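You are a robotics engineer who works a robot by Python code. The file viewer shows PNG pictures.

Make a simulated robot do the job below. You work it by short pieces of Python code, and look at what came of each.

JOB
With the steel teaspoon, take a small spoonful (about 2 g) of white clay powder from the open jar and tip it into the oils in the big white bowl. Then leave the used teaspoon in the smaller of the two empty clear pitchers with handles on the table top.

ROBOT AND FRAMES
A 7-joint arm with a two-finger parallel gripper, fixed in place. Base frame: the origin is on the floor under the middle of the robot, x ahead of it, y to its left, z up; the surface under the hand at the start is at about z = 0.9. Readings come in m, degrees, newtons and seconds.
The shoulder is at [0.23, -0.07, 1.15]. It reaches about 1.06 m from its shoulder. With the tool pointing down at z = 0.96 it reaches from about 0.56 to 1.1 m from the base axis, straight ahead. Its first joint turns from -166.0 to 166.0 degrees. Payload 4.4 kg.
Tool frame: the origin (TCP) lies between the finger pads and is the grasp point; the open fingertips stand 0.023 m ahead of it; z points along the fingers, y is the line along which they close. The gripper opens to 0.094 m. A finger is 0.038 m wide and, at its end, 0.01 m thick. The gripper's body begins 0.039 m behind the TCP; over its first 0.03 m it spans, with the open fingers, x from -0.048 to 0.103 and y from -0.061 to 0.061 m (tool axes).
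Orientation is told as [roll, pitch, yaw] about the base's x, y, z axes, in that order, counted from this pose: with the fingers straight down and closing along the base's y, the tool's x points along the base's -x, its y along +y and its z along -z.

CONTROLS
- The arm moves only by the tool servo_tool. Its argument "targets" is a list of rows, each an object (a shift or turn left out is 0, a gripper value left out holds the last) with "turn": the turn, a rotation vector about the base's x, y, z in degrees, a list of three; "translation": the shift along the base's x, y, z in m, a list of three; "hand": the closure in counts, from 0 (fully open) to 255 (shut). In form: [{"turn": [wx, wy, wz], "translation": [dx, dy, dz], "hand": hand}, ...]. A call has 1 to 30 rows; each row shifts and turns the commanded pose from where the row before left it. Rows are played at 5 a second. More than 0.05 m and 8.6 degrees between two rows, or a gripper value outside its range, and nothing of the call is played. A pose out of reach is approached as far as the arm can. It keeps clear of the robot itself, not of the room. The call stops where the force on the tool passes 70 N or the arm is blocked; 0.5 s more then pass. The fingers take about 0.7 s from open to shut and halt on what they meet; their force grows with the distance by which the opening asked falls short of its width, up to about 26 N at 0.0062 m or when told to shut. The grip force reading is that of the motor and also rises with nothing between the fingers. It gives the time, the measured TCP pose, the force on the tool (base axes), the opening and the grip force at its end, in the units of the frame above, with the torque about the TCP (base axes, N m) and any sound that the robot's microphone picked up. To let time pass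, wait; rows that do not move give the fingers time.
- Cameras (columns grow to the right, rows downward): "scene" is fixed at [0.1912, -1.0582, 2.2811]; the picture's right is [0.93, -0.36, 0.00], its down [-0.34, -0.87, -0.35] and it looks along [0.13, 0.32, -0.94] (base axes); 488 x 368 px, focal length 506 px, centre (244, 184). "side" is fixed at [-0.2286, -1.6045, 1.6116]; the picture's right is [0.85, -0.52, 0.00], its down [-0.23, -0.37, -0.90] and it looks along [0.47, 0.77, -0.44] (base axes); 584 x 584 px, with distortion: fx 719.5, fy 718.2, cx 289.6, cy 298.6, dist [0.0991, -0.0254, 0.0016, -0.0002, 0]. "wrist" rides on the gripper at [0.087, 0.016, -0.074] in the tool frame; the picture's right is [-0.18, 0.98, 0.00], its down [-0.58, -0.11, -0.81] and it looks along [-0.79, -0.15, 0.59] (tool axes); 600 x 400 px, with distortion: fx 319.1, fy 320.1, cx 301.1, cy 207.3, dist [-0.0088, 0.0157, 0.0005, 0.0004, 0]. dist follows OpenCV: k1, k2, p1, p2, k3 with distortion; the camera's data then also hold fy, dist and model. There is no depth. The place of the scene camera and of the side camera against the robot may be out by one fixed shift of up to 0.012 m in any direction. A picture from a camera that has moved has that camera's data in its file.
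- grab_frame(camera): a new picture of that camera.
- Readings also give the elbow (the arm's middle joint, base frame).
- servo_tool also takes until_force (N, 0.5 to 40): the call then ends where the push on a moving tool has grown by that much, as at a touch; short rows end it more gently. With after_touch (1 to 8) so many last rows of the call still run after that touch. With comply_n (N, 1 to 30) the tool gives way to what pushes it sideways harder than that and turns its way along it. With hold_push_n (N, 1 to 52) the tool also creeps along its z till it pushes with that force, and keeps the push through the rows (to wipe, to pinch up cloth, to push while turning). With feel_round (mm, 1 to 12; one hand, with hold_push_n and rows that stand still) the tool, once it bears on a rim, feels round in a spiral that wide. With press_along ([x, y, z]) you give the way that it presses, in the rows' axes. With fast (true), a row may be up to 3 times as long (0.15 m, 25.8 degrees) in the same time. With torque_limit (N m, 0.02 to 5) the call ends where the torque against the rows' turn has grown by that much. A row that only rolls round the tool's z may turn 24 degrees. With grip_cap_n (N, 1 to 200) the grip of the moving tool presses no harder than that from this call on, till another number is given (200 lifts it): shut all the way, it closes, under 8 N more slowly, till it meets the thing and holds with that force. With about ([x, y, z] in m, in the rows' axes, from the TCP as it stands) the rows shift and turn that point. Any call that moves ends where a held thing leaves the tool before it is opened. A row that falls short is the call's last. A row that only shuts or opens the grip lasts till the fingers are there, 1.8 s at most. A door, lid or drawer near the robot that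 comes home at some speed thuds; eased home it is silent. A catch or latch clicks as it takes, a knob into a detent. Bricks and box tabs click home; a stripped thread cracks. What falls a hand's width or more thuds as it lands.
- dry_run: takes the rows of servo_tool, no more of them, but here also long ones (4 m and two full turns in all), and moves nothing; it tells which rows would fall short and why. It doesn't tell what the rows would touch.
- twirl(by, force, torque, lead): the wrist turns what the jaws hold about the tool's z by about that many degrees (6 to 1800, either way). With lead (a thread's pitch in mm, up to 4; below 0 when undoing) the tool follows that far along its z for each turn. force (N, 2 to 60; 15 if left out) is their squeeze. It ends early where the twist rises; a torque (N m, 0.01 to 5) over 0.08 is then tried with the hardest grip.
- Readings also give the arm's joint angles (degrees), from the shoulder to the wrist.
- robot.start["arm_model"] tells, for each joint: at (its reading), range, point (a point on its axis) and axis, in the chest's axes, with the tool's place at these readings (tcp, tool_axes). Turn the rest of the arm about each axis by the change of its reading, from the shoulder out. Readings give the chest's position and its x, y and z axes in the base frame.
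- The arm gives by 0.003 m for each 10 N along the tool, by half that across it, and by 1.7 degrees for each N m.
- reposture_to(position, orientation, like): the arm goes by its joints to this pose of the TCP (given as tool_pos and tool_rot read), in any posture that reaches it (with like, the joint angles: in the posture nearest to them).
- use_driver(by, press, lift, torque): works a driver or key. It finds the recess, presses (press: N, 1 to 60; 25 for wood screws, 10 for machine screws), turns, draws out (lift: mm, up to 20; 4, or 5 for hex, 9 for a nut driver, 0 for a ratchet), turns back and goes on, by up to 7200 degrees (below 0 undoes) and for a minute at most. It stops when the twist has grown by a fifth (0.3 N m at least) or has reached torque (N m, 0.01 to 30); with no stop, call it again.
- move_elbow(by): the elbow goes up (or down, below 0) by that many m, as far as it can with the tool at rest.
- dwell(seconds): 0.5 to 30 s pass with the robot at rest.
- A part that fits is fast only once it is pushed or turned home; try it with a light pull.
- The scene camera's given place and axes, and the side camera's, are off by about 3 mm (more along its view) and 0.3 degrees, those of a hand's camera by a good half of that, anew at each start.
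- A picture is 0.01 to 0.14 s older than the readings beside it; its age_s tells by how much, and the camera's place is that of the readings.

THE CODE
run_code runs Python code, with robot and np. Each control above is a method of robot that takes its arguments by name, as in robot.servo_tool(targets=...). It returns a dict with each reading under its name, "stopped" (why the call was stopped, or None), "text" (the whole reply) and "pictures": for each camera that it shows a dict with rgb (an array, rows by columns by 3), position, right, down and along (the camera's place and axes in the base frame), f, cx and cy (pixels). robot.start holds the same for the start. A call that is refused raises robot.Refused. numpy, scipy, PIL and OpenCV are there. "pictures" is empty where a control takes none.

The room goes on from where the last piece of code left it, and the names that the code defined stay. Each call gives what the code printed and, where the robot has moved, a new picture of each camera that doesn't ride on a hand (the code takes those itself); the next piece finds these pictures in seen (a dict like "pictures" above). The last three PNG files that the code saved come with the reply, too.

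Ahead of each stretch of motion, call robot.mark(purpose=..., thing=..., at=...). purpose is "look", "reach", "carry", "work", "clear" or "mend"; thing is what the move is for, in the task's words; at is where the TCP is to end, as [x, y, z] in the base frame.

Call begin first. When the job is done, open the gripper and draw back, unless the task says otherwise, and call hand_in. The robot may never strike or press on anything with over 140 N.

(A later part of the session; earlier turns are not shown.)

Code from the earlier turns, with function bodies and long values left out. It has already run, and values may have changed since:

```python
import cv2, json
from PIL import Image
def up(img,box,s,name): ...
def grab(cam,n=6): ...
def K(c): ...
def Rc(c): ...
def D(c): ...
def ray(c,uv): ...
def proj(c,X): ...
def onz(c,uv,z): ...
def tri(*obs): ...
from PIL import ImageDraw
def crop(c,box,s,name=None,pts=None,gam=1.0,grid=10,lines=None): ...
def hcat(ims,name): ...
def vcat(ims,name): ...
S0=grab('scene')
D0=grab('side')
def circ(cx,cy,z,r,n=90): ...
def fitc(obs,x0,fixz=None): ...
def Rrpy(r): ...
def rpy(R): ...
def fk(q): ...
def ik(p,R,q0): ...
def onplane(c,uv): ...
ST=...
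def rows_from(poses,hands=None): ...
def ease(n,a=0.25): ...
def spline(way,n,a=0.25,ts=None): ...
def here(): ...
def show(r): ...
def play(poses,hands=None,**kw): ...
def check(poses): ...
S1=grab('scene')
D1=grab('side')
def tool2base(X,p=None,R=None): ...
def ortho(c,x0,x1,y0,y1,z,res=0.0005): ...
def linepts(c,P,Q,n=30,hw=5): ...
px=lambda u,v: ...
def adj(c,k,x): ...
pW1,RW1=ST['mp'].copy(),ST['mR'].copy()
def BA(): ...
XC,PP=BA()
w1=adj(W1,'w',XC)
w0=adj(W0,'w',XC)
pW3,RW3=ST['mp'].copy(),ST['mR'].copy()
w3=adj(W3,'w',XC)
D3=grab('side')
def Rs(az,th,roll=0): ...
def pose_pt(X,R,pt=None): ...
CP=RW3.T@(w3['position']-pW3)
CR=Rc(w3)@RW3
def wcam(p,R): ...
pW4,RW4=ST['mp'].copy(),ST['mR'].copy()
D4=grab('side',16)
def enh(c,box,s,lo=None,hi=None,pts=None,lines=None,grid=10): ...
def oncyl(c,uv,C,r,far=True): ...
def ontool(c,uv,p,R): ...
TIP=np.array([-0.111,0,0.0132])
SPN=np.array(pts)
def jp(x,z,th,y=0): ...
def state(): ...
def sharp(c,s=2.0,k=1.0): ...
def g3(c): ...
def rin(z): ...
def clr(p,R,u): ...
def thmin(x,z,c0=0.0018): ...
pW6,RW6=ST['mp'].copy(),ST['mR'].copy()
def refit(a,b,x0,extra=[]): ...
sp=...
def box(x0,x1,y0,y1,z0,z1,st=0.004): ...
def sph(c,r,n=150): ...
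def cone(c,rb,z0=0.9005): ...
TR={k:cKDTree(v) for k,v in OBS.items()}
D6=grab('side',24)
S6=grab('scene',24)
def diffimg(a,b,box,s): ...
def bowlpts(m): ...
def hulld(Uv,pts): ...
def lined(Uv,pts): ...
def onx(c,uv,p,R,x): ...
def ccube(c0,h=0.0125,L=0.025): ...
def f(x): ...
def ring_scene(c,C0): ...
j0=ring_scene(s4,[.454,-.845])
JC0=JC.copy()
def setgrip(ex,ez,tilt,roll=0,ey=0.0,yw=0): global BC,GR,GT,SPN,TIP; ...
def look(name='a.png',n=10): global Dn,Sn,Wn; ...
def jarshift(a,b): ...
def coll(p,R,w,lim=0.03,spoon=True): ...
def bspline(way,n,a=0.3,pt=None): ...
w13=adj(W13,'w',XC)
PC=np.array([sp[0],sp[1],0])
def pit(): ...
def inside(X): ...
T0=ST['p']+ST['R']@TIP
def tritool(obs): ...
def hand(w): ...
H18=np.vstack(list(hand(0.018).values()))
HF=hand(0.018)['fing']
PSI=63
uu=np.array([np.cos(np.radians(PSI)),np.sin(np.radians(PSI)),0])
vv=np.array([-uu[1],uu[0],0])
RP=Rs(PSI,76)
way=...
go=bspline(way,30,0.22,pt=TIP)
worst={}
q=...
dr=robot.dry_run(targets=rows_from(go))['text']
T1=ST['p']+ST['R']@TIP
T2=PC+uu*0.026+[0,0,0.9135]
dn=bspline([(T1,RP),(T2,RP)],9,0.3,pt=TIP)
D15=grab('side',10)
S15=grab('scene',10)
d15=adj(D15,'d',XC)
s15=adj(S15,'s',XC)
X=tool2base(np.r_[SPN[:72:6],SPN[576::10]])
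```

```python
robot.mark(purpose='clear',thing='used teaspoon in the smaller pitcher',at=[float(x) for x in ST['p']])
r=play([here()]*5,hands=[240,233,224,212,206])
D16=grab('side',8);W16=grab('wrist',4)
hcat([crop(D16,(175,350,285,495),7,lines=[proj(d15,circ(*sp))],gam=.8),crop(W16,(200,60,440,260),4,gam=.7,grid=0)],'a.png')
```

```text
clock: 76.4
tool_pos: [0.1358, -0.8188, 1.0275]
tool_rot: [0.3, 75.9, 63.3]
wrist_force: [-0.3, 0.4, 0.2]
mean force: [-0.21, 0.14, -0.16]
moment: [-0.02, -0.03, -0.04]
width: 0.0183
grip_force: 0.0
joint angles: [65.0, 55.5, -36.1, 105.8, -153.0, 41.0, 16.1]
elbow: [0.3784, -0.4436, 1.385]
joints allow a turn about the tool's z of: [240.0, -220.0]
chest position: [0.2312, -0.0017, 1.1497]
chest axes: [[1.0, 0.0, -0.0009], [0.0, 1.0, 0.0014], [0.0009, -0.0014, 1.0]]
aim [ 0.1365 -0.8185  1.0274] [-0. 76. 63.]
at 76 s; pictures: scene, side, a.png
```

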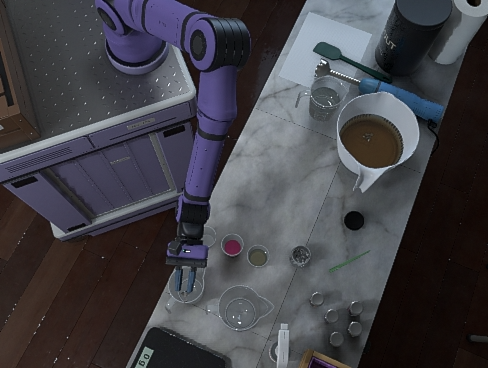

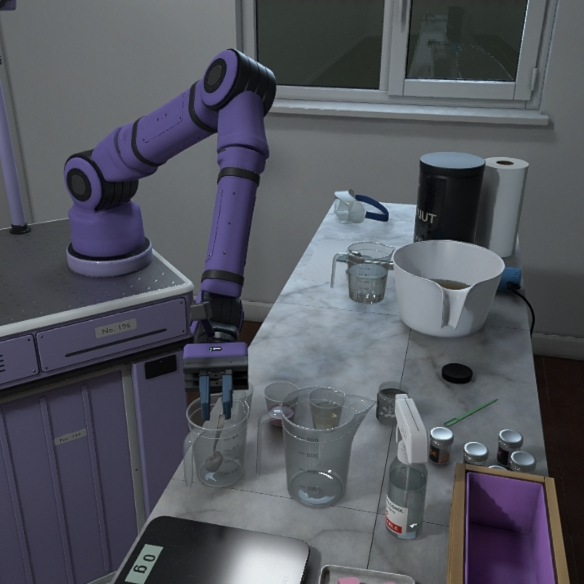

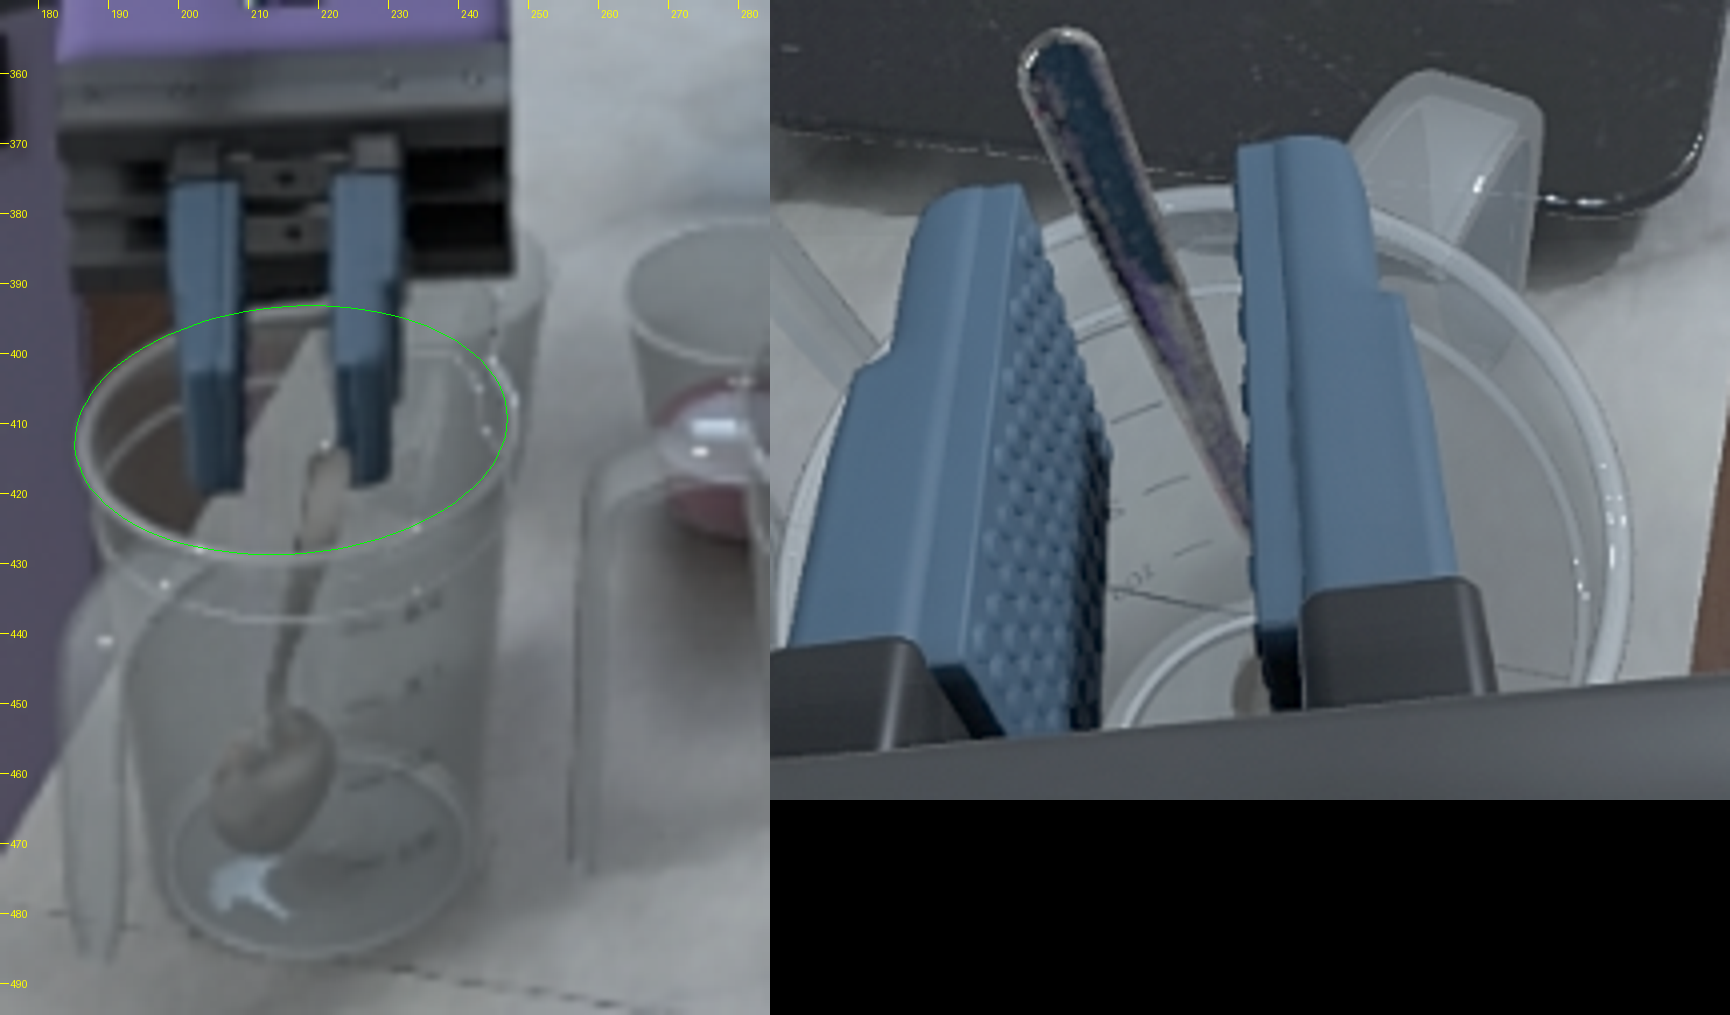

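```python
p0=ST['p'].copy();pend=p0+uu*0.055+[0,0,0.135]
out=spline([here(),(p0+uu*0.008+[0,0,0.035],RP),(pend,Rs(PSI,66))],11,0.3)
hs=[206,206,206,200,170,130,90,50,15,0,0]
for (p,R),h in zip(out,hs):print(p,coll(p,R,0.094*(1-h/255),0.015,spoon=False))
dr=robot.dry_run(targets=rows_from(out))['text'];print(dr)
if 'every row' in dr:
    robot.mark(purpose='clear',thing='used teaspoon in the smaller pitcher',at=[float(x) for x in pend])
    r=play(out,hands=hs)
    D17=grab('side',12);S17=grab('scene',16);W17=grab('wrist',6)
    hcat([crop(D17,(170,365,290,495),6,gam=.8),crop(S17,(155,245,220,320),10,gam=.7)],'a.png')
    hcat([diffimg(S17,S0,(140,0,488,368),3),diffimg(D17,D0,(150,180,584,584),2)],'b.png')
    crop(W17,(0,0,600,280),3,'c.png',gam=.8,grid=0)
    s17=adj(S17,'s',XC);print('jar shift',ring_scene(s17,[.441,-.846])-j0)
```

```text
[ 0.137  -0.8175  1.0328] {'fing-small': 0.0097, 'body-small': 0.009, 'mbox-small': 0.007}
[ 0.1384 -0.8148  1.0476] {'mbox-small': 0.0136}
[ 0.1406 -0.8105  1.0658] {}
[ 0.1432 -0.8054  1.0833] {}
[ 0.1459 -0.8     1.1001] {}
[ 0.1488 -0.7944  1.1159] {}
[ 0.1519 -0.7884  1.1305] {}
[ 0.1551 -0.782   1.1435] {}
[ 0.1583 -0.7758  1.154 ] {}
[ 0.1606 -0.7712  1.1604] {}
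[ 0.1615 -0.7695  1.1624] {}
every row is in reach
clock: 79.1
tool_pos: [0.1626, -0.7693, 1.1633]
tool_rot: [0.8, 66.2, 64.1]
wrist_force: [-0.4, 0.4, -0.1]
moment: [0.02, 0.02, 0.02]
width: 0.0938
grip_force: 0.1
joint angles: [60.4, 34.9, -37.9, 112.6, -148.7, 23.3, -0.5]
elbow: [0.3517, -0.3371, 1.5147]
joints allow a turn about the tool's z of: [290.0, -190.0]
chest position: [0.2311, -0.0015, 1.1497]
chest axes: [[1.0, 0.0, -0.0009], [0.0, 1.0, 0.0012], [0.0009, -0.0012, 1.0]]
aim [ 0.1615 -0.7695  1.1624] [ 0. 66. 63.]
jar shift [-0.0133 -0.0002]
at 79 s; pictures: scene, side, a.png, b.png, c.png
```

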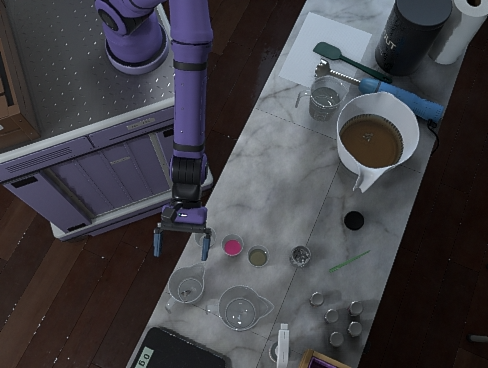

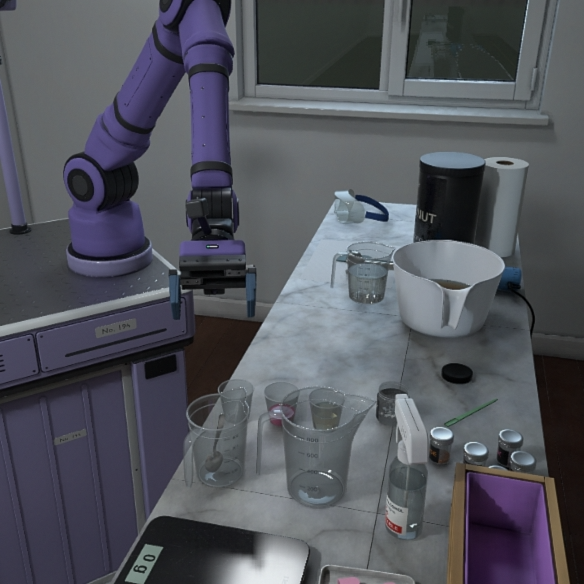

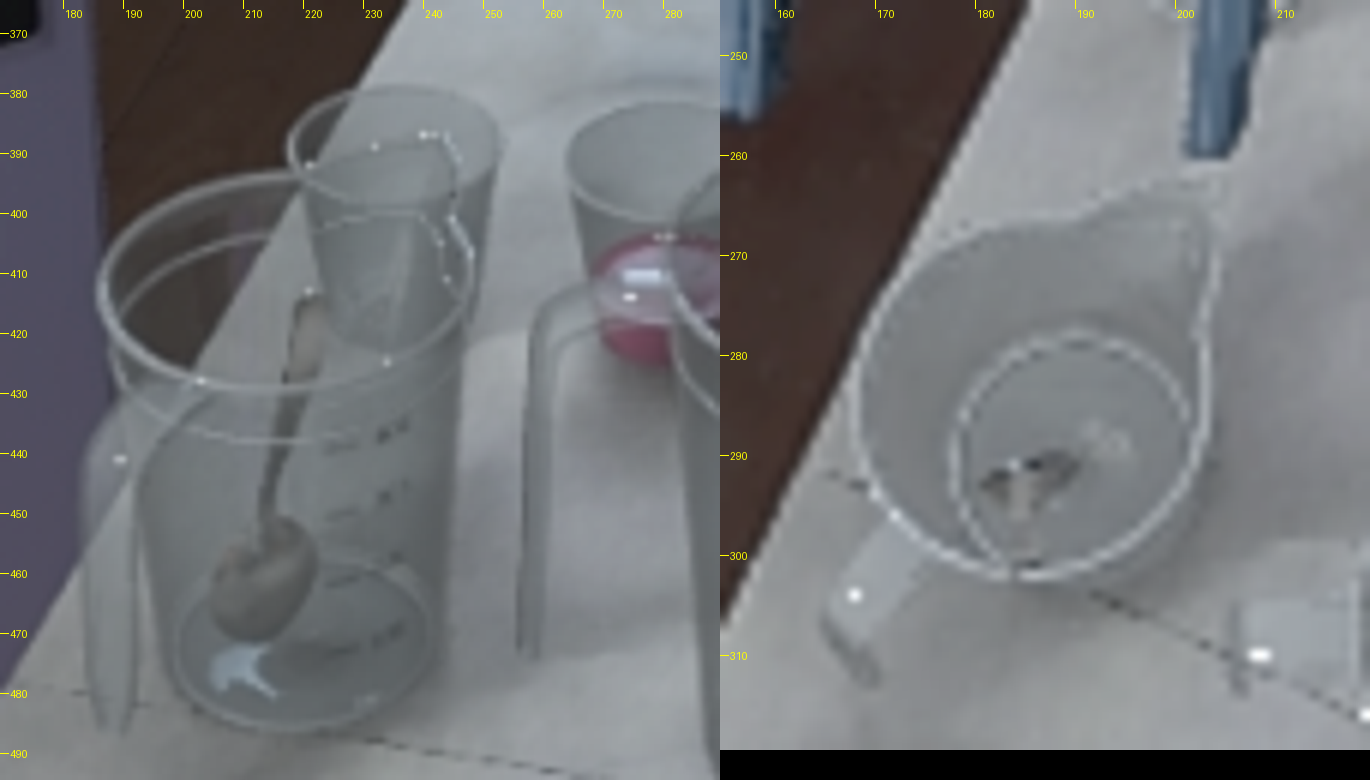

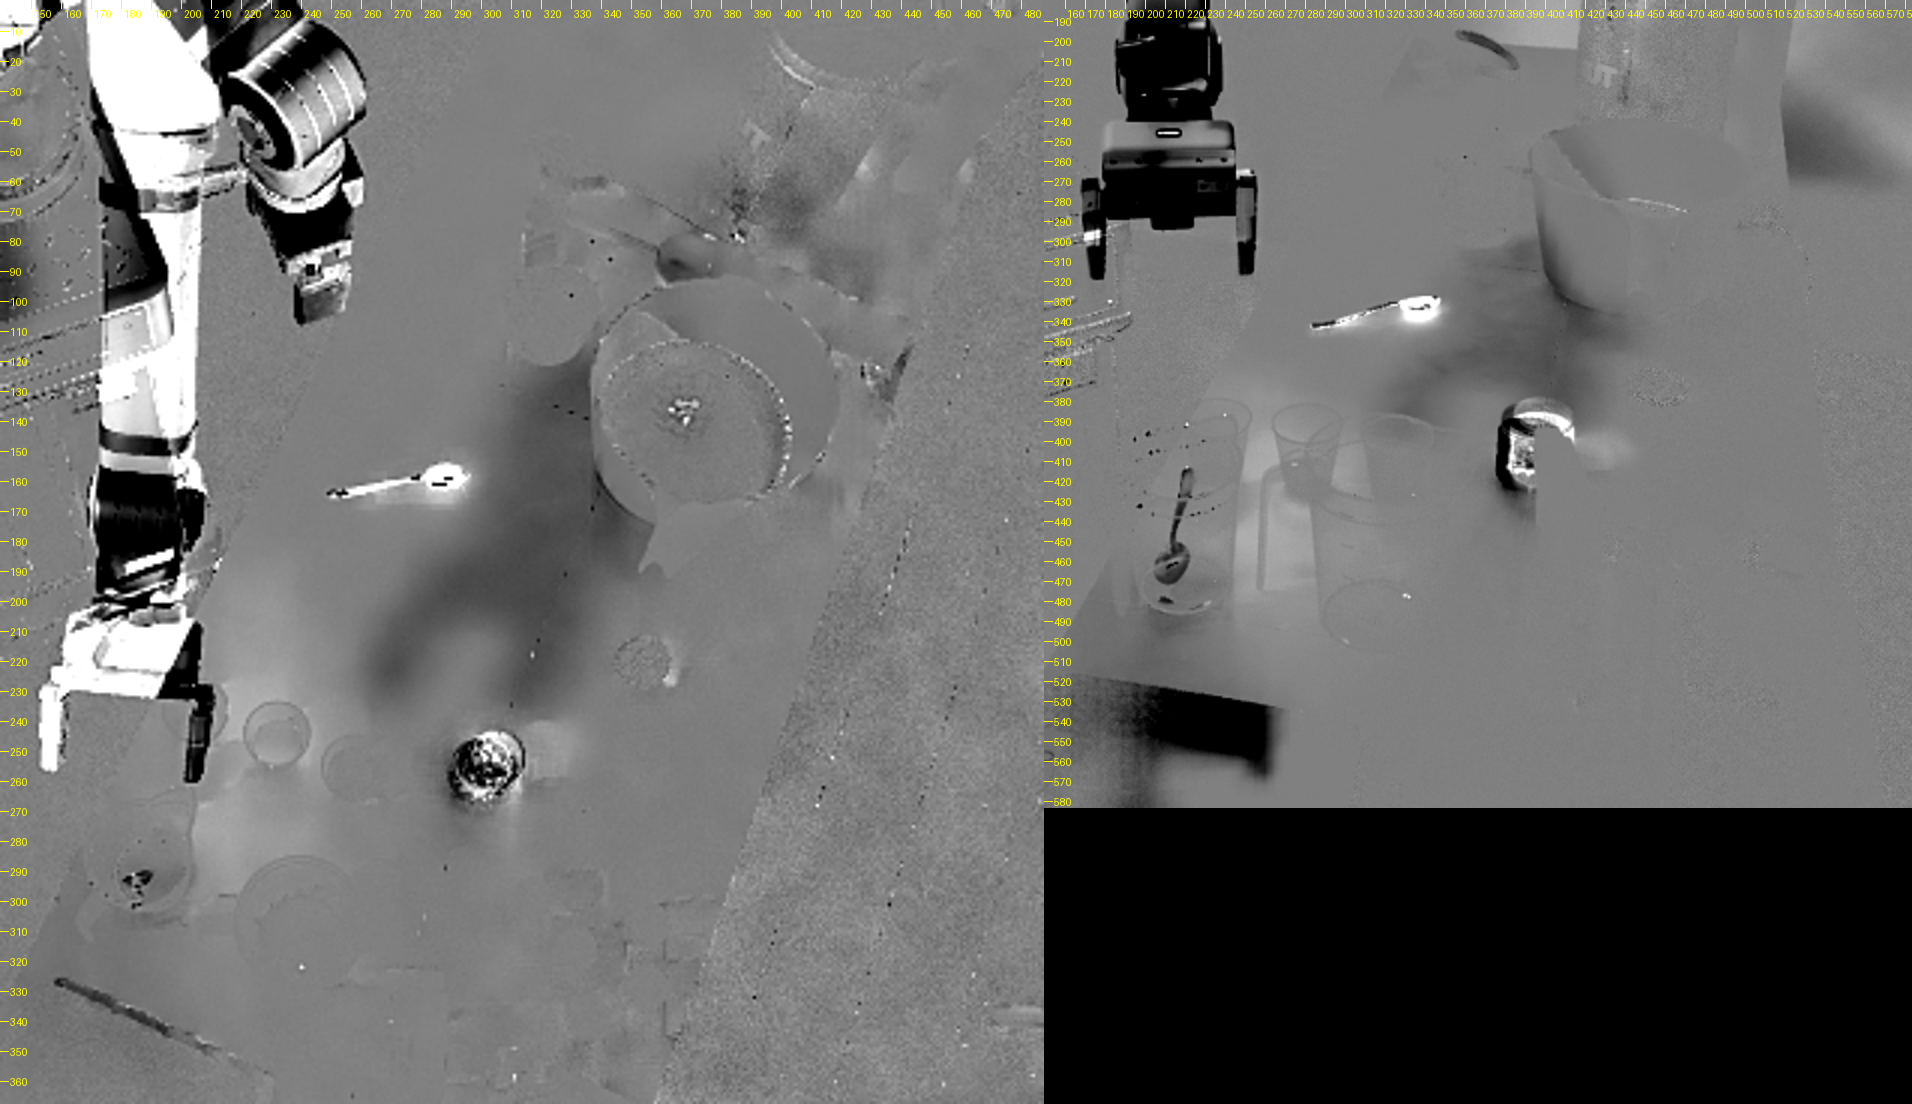

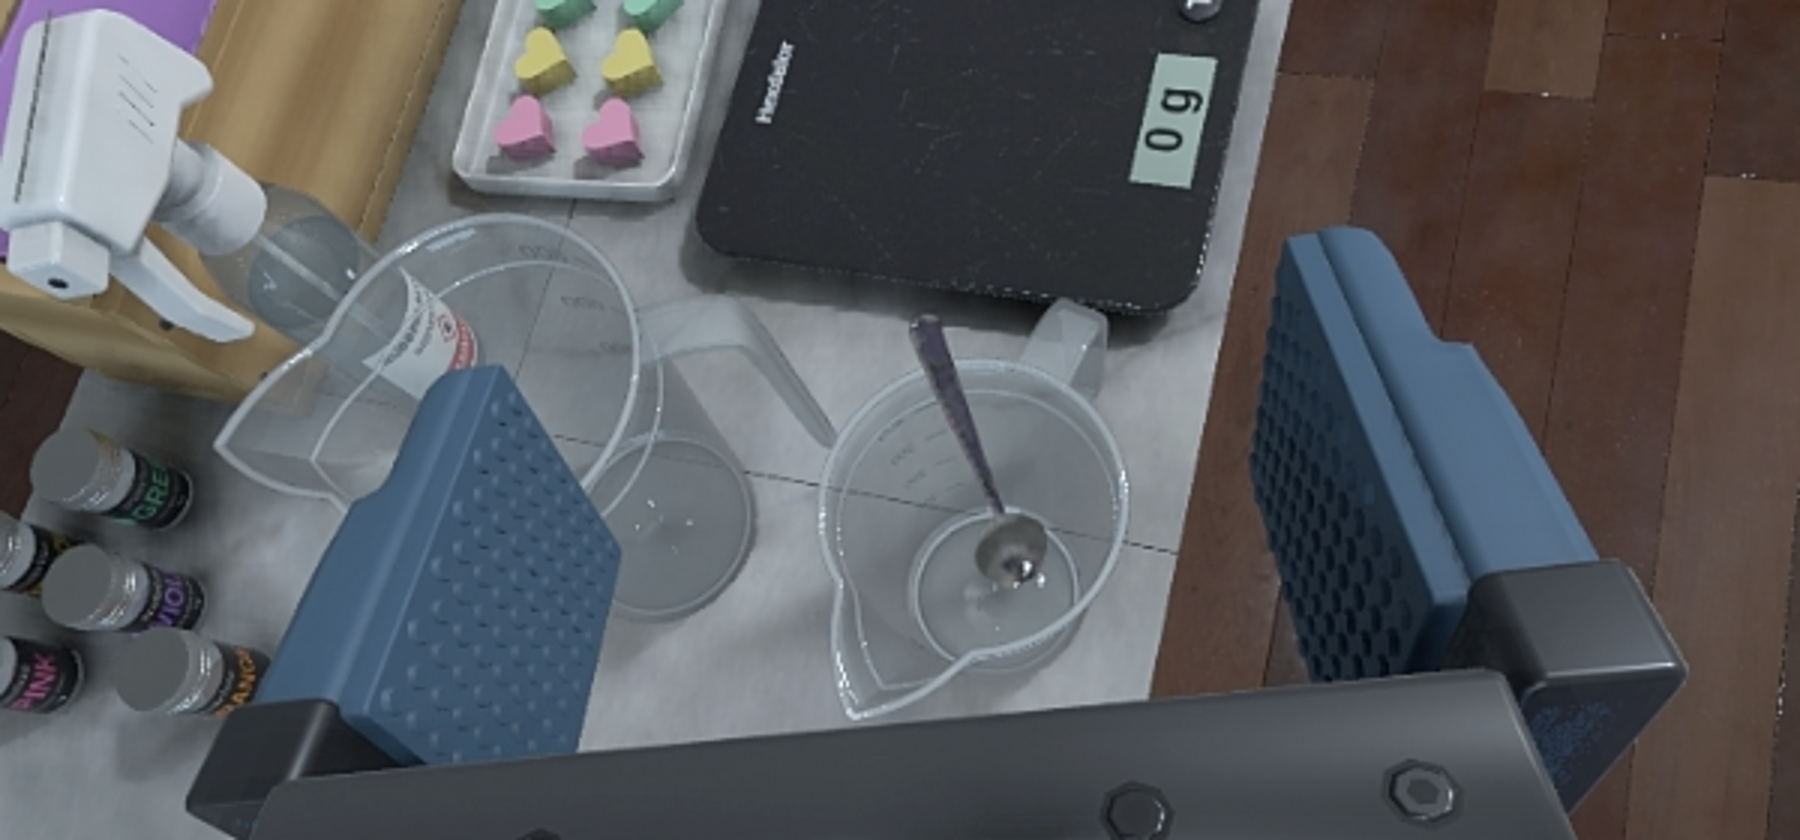

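```python
JN=JC0+np.array([-0.0133,-0.0002,0])
def unwrap(c,C,r=0.0272):
    a=np.radians(np.arange(0,200,0.25));z=np.arange(0.942,0.90,-0.00012);Aa,Z=np.meshgrid(a,z)
    X=np.stack([C[0]+r*np.cos(Aa),C[1]+r*np.sin(Aa),Z],-1).reshape(-1,3)
    Uv=proj(c,X).reshape(Aa.shape+(2,)).astype(np.float32)
    im=Image.fromarray(cv2.convertScaleAbs(cv2.remap(c['rgb'],Uv[...,0],Uv[...,1],cv2.INTER_CUBIC),alpha=1.6));d=ImageDraw.Draw(im)
    for k in range(0,200,20):d.line([(k*4,0),(k*4,12)],fill=(255,255,0));d.text((k*4+2,12),str(k),fill=(255,255,0))
    return im
vcat([unwrap(w0,JC0),unwrap(w1,JC0),unwrap(w13,JN)],'a.png')
hcat([enh(S0,(330,100,410,180),9),enh(S17,(330,100,410,180),9)],'b.png')
```

```text
at 79 s; pictures: a.png, b.png
```

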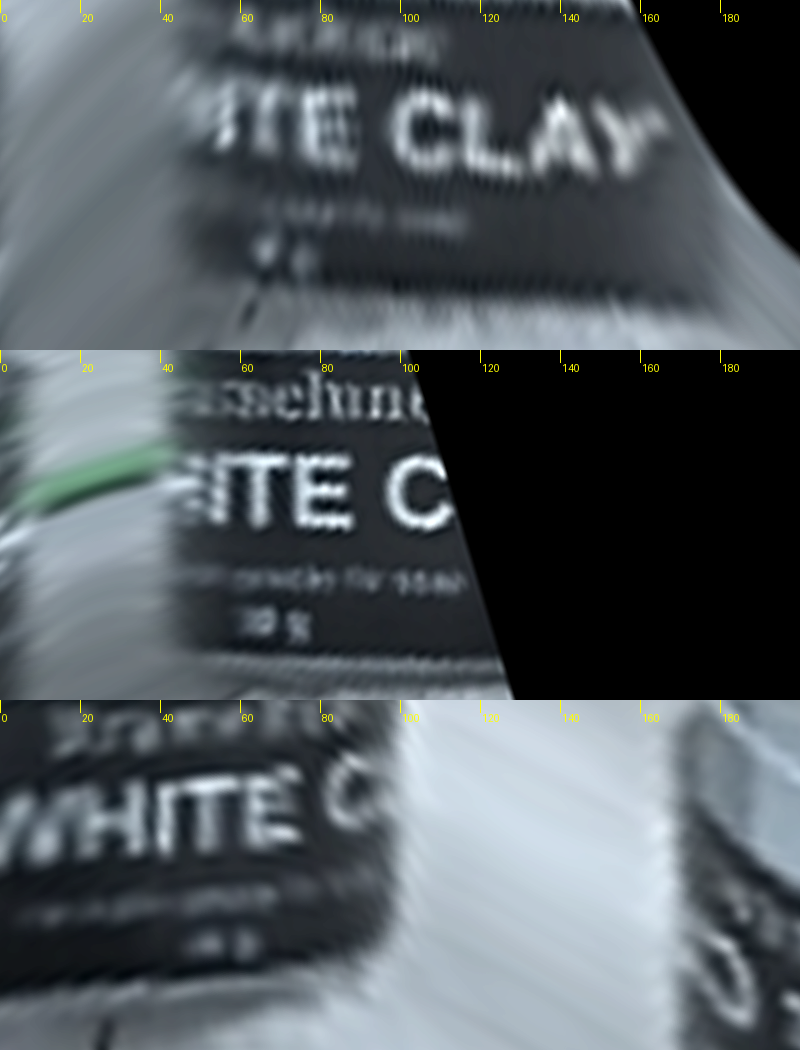

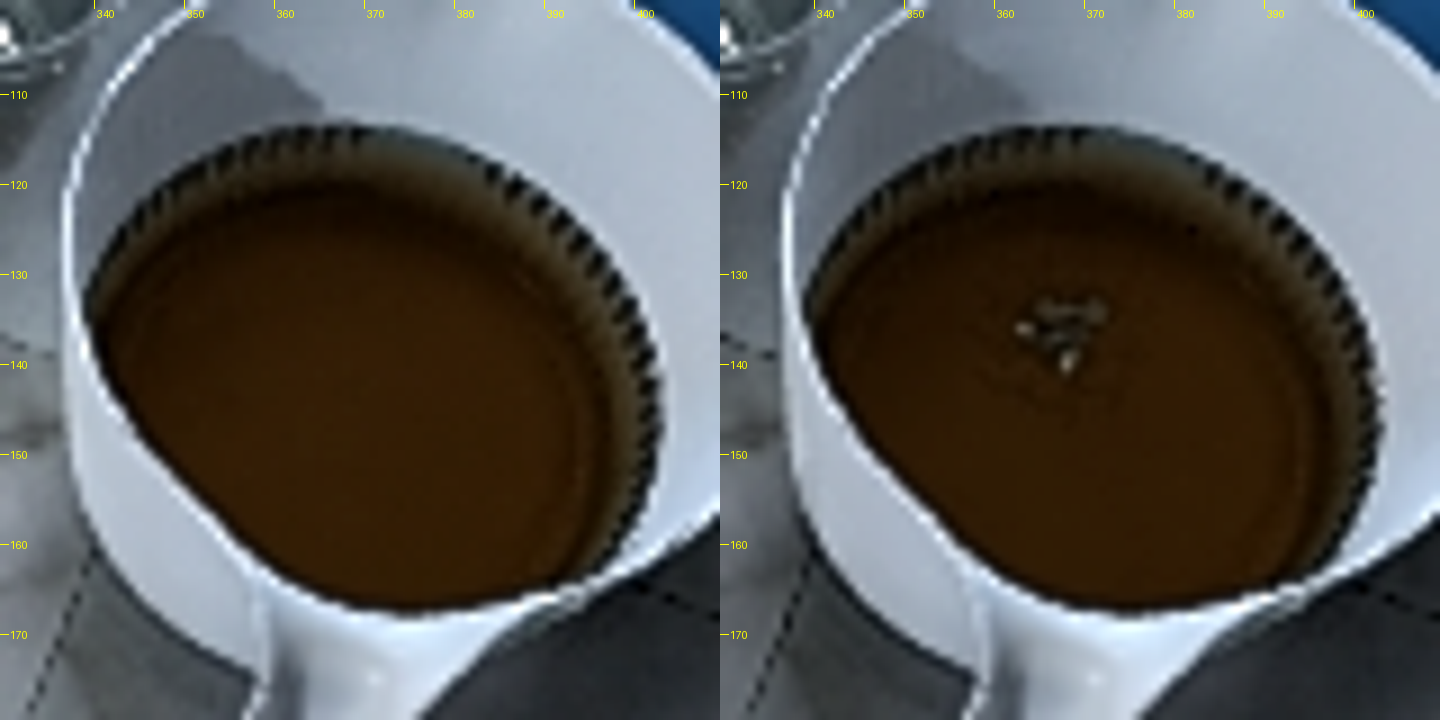

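Request:
hand_in()

```text
Handed in.
```

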